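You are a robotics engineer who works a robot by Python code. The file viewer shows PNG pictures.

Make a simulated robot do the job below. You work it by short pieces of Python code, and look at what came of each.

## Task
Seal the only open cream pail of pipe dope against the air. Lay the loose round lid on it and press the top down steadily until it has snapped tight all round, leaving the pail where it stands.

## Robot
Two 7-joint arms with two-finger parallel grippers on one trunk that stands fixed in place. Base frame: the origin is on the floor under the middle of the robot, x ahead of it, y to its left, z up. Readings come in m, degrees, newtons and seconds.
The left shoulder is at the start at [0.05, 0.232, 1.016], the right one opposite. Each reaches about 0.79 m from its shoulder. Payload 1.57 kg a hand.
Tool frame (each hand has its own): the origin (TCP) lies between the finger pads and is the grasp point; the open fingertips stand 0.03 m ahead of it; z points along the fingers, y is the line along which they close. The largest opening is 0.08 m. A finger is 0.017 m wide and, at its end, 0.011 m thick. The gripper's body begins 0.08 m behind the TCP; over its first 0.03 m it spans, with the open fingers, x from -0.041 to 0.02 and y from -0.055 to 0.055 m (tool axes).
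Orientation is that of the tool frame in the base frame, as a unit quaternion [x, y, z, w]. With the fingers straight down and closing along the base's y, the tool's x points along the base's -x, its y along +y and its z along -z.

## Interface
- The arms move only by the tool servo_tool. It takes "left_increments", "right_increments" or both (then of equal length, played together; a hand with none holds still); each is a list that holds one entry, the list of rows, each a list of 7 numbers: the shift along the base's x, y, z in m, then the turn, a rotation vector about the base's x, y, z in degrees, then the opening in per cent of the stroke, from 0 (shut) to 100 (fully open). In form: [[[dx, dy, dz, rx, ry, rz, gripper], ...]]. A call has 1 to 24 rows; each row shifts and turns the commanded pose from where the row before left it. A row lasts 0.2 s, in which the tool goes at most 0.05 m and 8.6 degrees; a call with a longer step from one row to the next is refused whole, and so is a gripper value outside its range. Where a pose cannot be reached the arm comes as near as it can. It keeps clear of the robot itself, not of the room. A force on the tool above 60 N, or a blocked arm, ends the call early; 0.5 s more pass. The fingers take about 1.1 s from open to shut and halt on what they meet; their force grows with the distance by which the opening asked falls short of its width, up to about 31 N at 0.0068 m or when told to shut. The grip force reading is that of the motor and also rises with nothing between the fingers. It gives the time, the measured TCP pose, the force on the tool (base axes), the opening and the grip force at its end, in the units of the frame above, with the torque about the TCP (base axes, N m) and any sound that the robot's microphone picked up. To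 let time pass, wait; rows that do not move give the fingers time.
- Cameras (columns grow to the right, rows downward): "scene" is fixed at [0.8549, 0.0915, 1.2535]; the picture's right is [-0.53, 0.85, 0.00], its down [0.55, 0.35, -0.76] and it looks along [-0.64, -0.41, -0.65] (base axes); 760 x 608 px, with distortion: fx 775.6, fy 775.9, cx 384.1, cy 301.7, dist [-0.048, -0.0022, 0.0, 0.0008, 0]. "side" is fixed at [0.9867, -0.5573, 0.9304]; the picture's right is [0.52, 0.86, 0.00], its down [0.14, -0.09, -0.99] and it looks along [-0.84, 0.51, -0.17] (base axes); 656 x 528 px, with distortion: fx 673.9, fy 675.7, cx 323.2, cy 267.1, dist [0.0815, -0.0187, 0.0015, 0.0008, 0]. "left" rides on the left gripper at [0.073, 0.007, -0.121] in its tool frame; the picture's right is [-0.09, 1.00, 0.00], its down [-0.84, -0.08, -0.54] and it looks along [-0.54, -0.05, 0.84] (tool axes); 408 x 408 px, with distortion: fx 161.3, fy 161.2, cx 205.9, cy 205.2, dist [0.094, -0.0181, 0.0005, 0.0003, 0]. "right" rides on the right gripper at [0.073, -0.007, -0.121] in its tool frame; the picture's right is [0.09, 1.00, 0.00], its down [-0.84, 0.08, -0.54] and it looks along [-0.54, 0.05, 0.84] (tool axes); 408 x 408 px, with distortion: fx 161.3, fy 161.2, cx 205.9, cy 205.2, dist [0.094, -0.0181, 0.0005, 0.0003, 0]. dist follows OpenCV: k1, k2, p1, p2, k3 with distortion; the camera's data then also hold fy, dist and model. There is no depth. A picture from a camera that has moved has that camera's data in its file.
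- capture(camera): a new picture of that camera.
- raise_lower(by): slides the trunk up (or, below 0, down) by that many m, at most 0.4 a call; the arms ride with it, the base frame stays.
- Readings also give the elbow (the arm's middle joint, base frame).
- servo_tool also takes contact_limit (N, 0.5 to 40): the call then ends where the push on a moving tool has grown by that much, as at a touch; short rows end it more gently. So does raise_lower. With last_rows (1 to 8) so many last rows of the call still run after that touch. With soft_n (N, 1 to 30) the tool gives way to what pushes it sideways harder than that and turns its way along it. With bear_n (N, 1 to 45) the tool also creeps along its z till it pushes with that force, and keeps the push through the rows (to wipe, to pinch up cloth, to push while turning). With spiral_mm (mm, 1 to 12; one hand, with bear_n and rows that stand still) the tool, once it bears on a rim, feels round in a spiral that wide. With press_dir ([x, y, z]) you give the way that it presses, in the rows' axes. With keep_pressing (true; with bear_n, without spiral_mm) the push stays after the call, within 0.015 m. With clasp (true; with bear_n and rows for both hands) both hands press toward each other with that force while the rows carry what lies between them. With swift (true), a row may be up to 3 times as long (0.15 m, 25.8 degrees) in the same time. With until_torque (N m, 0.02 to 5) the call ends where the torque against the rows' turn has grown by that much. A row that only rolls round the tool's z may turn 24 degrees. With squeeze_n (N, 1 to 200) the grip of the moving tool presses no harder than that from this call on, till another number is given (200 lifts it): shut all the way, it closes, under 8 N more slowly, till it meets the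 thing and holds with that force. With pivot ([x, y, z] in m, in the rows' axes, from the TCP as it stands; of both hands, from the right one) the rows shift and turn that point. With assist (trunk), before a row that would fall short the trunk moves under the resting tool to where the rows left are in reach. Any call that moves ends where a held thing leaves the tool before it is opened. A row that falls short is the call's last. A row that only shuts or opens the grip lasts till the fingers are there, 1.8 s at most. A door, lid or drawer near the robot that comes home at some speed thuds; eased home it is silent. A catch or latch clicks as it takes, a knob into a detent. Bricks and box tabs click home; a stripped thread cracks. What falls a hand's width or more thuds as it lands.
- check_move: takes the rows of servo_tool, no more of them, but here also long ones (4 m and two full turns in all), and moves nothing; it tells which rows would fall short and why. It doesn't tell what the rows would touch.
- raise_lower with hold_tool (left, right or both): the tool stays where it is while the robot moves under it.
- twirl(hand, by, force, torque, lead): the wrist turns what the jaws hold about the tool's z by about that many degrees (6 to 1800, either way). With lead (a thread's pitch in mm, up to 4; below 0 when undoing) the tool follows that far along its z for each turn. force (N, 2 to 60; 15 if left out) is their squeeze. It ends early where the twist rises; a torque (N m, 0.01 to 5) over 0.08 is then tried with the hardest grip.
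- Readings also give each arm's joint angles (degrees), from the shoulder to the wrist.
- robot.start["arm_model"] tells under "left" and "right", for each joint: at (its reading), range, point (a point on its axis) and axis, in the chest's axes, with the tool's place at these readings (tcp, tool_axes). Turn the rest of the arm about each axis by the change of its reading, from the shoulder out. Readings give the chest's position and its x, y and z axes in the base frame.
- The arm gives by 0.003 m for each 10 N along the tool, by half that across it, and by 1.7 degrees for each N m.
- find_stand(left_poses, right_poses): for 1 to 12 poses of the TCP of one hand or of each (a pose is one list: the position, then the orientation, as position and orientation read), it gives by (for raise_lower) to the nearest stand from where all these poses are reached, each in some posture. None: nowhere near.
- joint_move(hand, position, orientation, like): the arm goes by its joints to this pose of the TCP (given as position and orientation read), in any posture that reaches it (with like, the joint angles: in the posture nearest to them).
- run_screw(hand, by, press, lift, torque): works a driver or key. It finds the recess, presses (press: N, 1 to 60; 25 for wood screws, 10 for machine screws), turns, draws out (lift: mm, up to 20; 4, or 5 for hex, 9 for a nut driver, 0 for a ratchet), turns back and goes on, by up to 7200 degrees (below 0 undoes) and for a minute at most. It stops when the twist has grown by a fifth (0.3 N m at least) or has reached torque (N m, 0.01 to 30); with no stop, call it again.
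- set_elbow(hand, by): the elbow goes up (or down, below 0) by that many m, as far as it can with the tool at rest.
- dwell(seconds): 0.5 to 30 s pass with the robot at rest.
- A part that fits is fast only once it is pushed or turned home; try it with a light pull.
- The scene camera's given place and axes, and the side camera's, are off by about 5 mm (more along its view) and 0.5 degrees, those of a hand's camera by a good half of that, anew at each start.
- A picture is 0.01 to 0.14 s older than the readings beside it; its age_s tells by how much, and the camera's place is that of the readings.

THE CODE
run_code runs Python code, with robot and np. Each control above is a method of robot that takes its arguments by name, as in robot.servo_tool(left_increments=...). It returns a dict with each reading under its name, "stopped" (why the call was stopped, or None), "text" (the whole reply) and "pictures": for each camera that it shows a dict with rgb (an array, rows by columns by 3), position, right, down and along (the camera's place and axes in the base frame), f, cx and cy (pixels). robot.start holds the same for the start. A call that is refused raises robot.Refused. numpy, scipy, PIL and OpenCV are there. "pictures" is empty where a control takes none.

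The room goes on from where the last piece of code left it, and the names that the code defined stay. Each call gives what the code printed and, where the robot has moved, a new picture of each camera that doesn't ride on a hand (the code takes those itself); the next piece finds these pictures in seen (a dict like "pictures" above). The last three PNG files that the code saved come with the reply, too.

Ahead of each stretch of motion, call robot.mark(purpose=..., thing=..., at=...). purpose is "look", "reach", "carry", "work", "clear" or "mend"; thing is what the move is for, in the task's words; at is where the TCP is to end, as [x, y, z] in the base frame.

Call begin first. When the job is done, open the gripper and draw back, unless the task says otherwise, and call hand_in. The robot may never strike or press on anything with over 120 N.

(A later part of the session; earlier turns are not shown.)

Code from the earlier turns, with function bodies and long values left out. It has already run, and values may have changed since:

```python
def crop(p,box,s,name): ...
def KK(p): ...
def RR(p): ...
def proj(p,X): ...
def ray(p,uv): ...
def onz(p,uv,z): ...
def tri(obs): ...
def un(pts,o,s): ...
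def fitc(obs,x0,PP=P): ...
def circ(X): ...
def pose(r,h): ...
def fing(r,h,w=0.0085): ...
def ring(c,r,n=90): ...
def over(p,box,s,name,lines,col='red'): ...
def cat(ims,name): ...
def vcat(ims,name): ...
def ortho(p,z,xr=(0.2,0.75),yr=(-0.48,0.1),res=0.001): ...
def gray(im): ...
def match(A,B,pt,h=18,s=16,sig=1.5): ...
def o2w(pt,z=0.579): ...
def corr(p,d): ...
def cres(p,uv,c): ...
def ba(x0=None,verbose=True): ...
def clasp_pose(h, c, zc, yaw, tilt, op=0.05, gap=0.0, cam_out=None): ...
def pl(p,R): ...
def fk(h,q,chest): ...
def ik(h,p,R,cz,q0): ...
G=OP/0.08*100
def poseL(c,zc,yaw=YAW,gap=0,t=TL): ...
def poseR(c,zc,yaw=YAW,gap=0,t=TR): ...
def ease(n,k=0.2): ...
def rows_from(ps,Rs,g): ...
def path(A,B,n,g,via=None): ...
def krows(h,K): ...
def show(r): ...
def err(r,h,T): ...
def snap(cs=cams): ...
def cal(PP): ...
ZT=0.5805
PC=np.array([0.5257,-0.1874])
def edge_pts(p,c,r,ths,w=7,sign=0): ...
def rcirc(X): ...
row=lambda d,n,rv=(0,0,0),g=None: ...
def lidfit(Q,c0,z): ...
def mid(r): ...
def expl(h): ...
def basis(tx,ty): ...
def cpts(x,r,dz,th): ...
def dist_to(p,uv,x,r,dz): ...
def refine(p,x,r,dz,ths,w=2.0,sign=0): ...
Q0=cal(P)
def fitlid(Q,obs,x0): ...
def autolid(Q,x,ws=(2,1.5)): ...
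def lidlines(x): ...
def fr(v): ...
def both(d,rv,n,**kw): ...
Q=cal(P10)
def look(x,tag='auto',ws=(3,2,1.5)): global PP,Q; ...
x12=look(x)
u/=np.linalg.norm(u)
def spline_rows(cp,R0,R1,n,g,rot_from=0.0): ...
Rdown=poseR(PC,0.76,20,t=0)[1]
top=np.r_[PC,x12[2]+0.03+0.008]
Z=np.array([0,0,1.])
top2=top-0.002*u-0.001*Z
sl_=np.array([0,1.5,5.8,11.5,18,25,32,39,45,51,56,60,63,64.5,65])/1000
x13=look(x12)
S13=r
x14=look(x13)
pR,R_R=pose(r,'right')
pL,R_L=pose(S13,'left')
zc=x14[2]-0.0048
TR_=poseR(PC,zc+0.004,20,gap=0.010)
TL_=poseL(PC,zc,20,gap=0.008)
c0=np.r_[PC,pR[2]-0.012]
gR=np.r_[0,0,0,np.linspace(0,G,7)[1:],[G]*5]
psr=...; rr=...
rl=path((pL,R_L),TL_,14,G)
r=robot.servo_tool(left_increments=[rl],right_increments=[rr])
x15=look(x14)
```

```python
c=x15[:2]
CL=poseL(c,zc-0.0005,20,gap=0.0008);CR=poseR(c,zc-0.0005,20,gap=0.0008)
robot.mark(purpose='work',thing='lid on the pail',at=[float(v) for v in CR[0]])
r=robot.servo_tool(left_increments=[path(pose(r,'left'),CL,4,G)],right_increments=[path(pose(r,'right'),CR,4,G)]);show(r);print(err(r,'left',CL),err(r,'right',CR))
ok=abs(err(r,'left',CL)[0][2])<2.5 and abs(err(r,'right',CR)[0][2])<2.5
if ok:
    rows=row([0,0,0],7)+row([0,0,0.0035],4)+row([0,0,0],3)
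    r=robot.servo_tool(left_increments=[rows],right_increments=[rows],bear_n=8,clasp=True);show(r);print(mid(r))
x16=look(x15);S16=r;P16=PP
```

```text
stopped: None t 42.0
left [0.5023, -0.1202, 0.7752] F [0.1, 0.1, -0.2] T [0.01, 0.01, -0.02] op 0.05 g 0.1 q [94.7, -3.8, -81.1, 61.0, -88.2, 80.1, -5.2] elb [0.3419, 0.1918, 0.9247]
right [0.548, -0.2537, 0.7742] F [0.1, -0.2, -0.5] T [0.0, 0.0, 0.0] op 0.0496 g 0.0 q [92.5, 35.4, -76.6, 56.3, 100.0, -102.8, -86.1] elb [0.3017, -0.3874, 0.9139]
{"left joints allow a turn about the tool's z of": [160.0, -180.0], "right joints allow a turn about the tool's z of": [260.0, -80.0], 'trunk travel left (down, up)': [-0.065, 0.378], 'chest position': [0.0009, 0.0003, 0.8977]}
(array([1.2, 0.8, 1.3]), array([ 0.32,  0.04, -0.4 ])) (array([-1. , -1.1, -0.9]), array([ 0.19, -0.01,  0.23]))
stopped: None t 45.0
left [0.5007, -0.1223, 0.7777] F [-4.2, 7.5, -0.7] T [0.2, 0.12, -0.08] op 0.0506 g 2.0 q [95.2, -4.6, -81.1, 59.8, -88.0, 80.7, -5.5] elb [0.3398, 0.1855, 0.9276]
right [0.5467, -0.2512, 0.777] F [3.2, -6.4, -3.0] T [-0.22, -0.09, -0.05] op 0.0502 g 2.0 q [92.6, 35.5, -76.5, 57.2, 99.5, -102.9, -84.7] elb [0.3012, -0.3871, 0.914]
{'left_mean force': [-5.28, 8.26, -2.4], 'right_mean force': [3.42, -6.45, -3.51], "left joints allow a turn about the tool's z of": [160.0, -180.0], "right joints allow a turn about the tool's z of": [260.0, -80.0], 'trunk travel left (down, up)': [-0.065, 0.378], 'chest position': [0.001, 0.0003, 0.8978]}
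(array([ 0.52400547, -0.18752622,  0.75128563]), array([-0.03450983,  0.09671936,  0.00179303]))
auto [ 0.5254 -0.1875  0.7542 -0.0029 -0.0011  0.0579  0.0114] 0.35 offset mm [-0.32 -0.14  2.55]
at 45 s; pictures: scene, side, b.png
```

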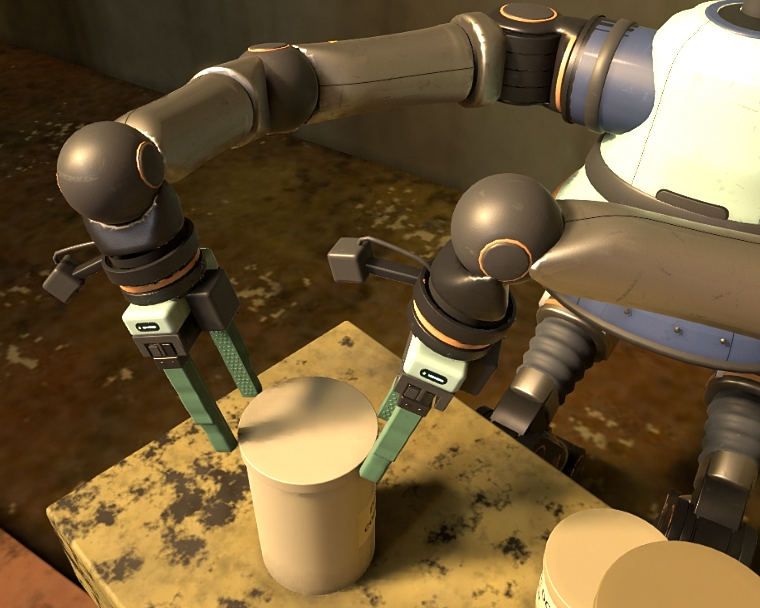

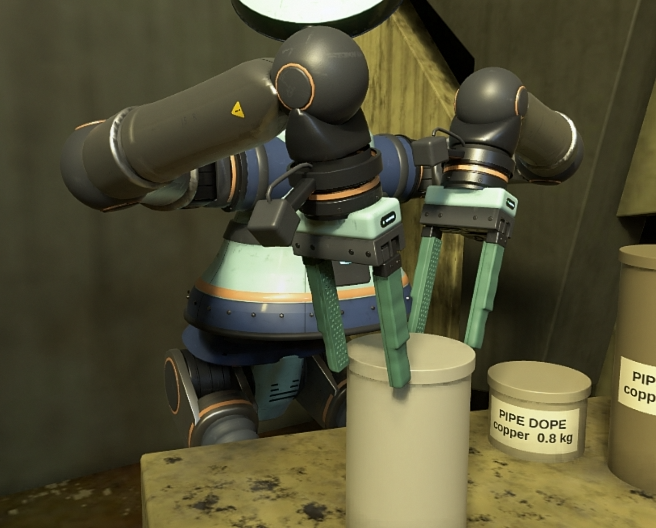

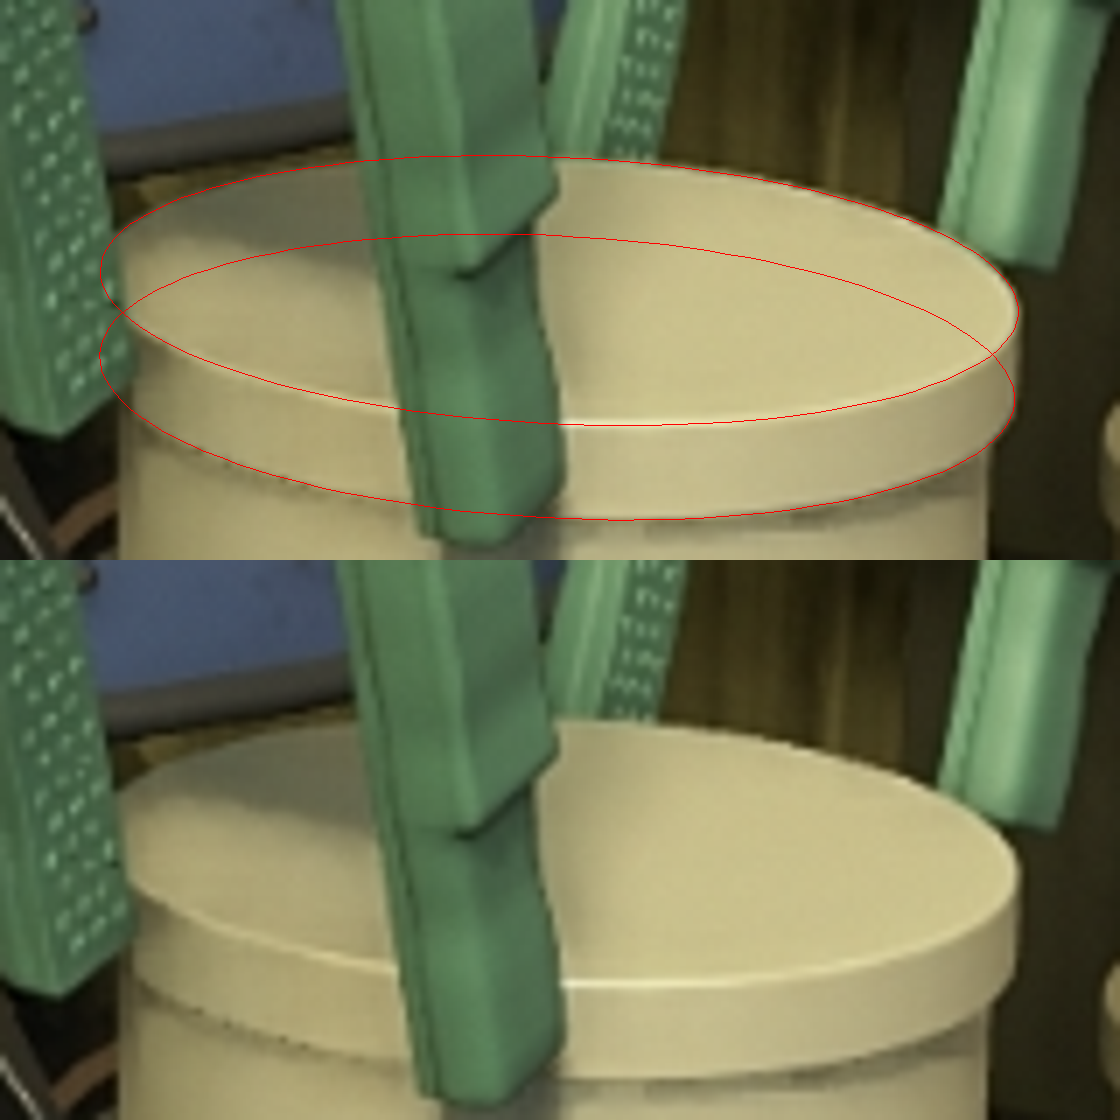

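```python
pR,R_R=pose(r,'right');pL,R_L=pose(r,'left')
eR=np.array([0.49,-0.33,0.84]);eL=np.array([0.44,-0.05,0.84])
g=np.r_[G,G,np.linspace(G,100,6)[1:],[100]*3]
rr,psr=spline_rows([pR,pR-0.02*u-0.004*Z,pR-0.04*u+0.02*Z-[0.015,0,0],eR],R_R,poseR(PC,0,20,t=5)[1],10,g,0.25)
rl,psl=spline_rows([pL,pL+0.02*u-0.004*Z,pL+0.045*u+0.02*Z,eL],R_L,R_L,10,g)
print(np.round(np.c_[np.linalg.norm(psr[:,:2]-PC,axis=1),psr[:,2],np.linalg.norm(psl[:,:2]-PC,axis=1),psl[:,2]],4))
t=robot.check_move(left_increments=[rl],right_increments=[rr])['text'];print(t)
if t.startswith('every row'):
    robot.mark(purpose='clear',thing='sealed pail of pipe dope',at=[float(v) for v in eR])
    r=robot.servo_tool(left_increments=[rl],right_increments=[rr]);show(r)
    x17=look(x16)
    cat([over(Q0['scene'],(220,360,400,608),3,None,[ring(np.r_[PC,ZT],0.055)]),over(Q['scene'],(220,360,400,608),3,None,[ring(np.r_[PC,ZT],0.055)])],'a.png')
```

```text
[[0.0672 0.777  0.0697 0.7777]
 [0.0704 0.7766 0.0728 0.7773]
 [0.0796 0.7782 0.0819 0.7784]
 [0.0915 0.7863 0.0958 0.7849]
 [0.101  0.7959 0.1082 0.7937]
 [0.11   0.8055 0.1198 0.8032]
 [0.1191 0.815  0.1311 0.813 ]
 [0.1287 0.8241 0.1421 0.8228]
 [0.1387 0.8331 0.1531 0.8324]
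 [0.1449 0.8383 0.1597 0.8381]
 [0.147  0.84   0.1619 0.84  ]]
every row is in reach
stopped: None t 47.6
left [0.4418, -0.0523, 0.842] F [0.6, -0.5, 0.2] T [0.02, 0.0, -0.01] op 0.0796 g 0.0 q [100.5, 12.3, -75.9, 86.7, -83.1, 86.8, 6.5] elb [0.3367, 0.275, 0.9539]
right [0.4907, -0.3283, 0.8423] F [0.5, 0.2, -0.2] T [0.01, 0.0, -0.01] op 0.08 g 0.2 q [105.9, 49.9, -84.8, 74.0, 101.1, -108.7, -82.9] elb [0.2484, -0.4423, 0.9524]
{"left joints allow a turn about the tool's z of": [170.0, -170.0], "right joints allow a turn about the tool's z of": [260.0, -90.0], 'trunk travel left (down, up)': [-0.065, 0.378], 'chest position': [0.0004, 0.0007, 0.8964]}
auto [ 0.5254 -0.1877  0.7541 -0.0033  0.0013  0.058   0.0112] 0.17 offset mm [-0.26 -0.28  2.49]
at 48 s; pictures: scene, side, b.png, a.png
```

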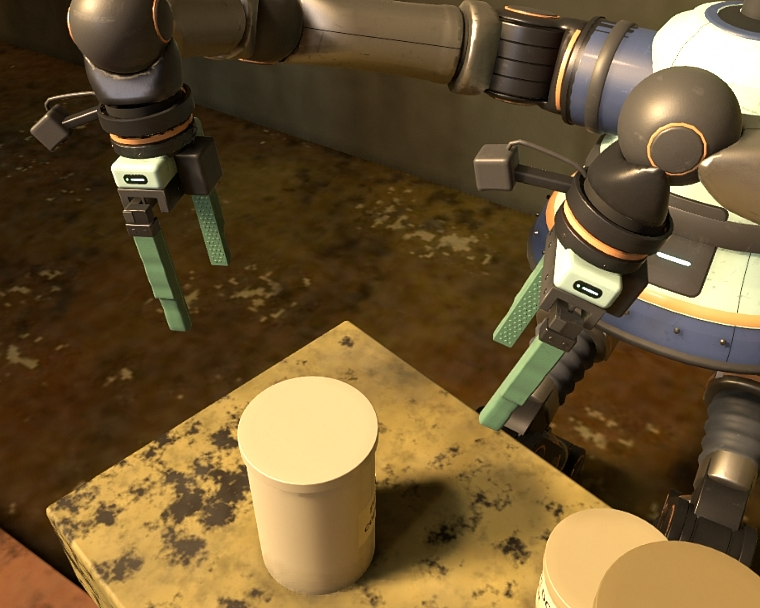

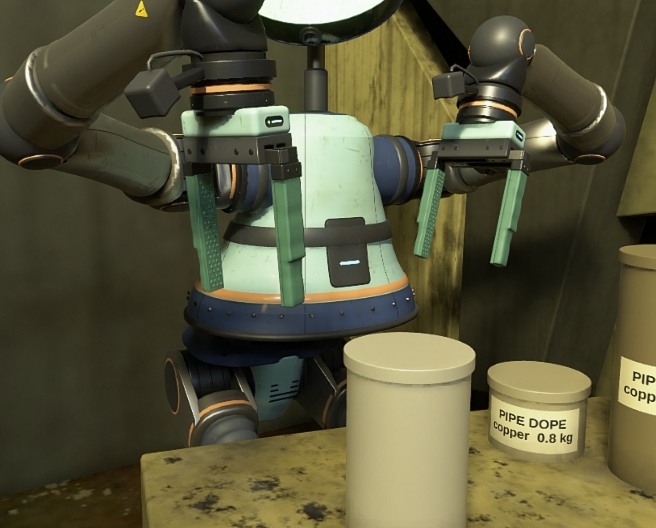

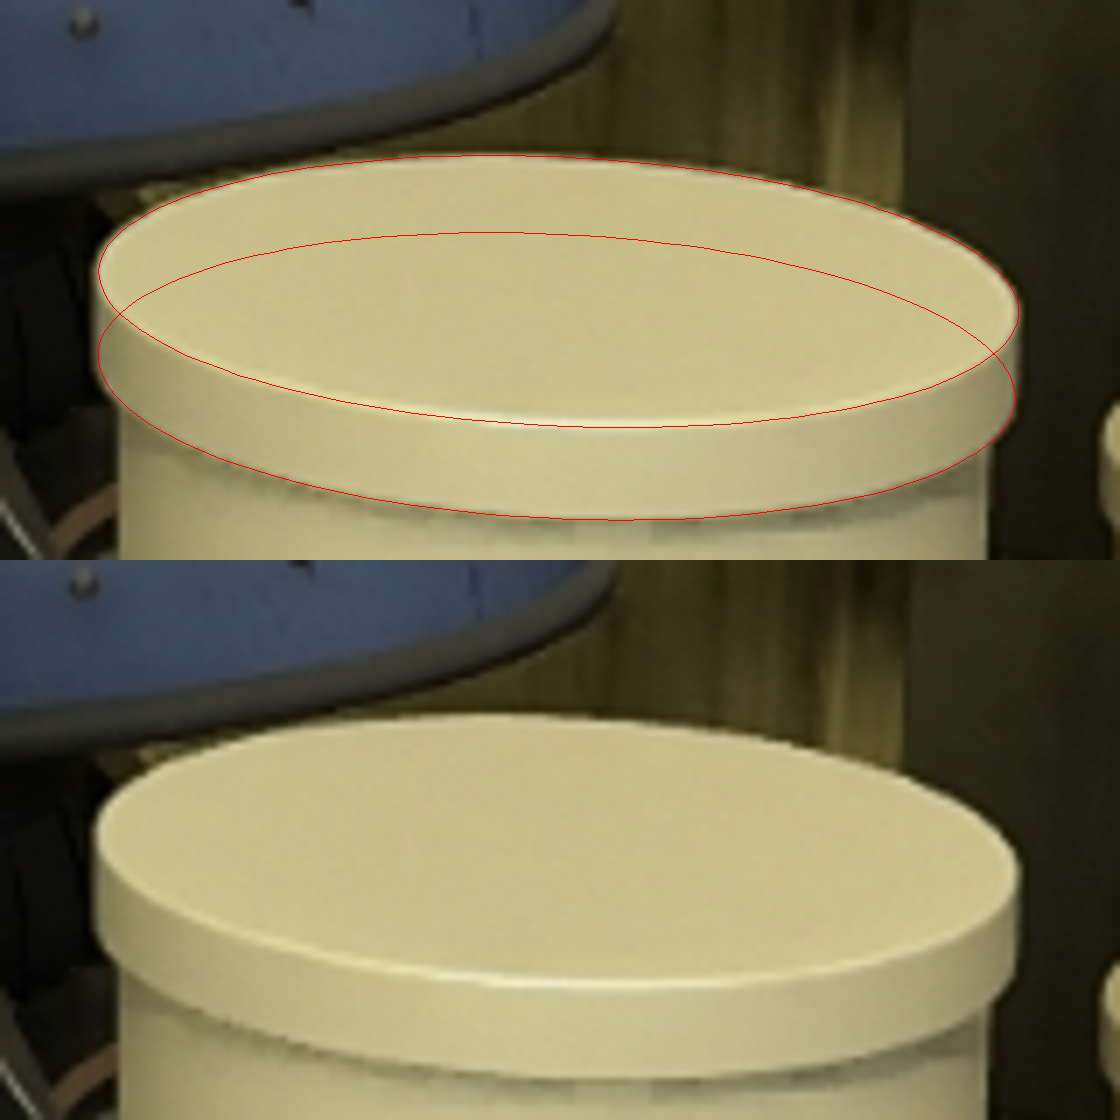

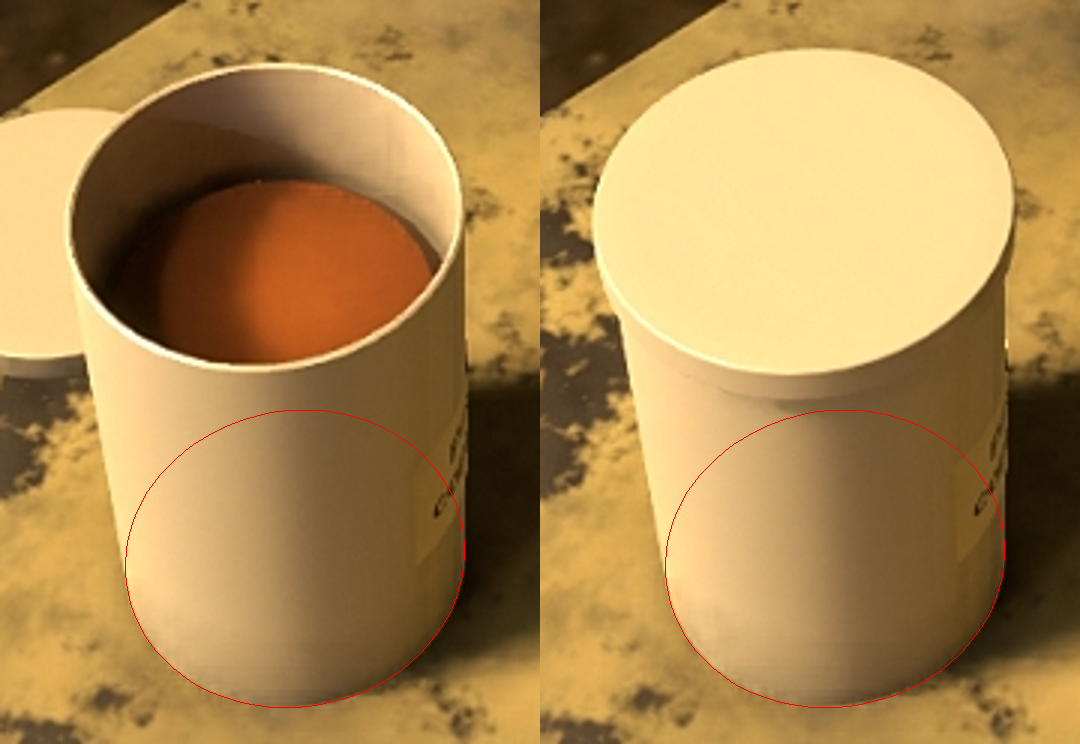

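Request:
hand_in()

```text
Handed in.
```

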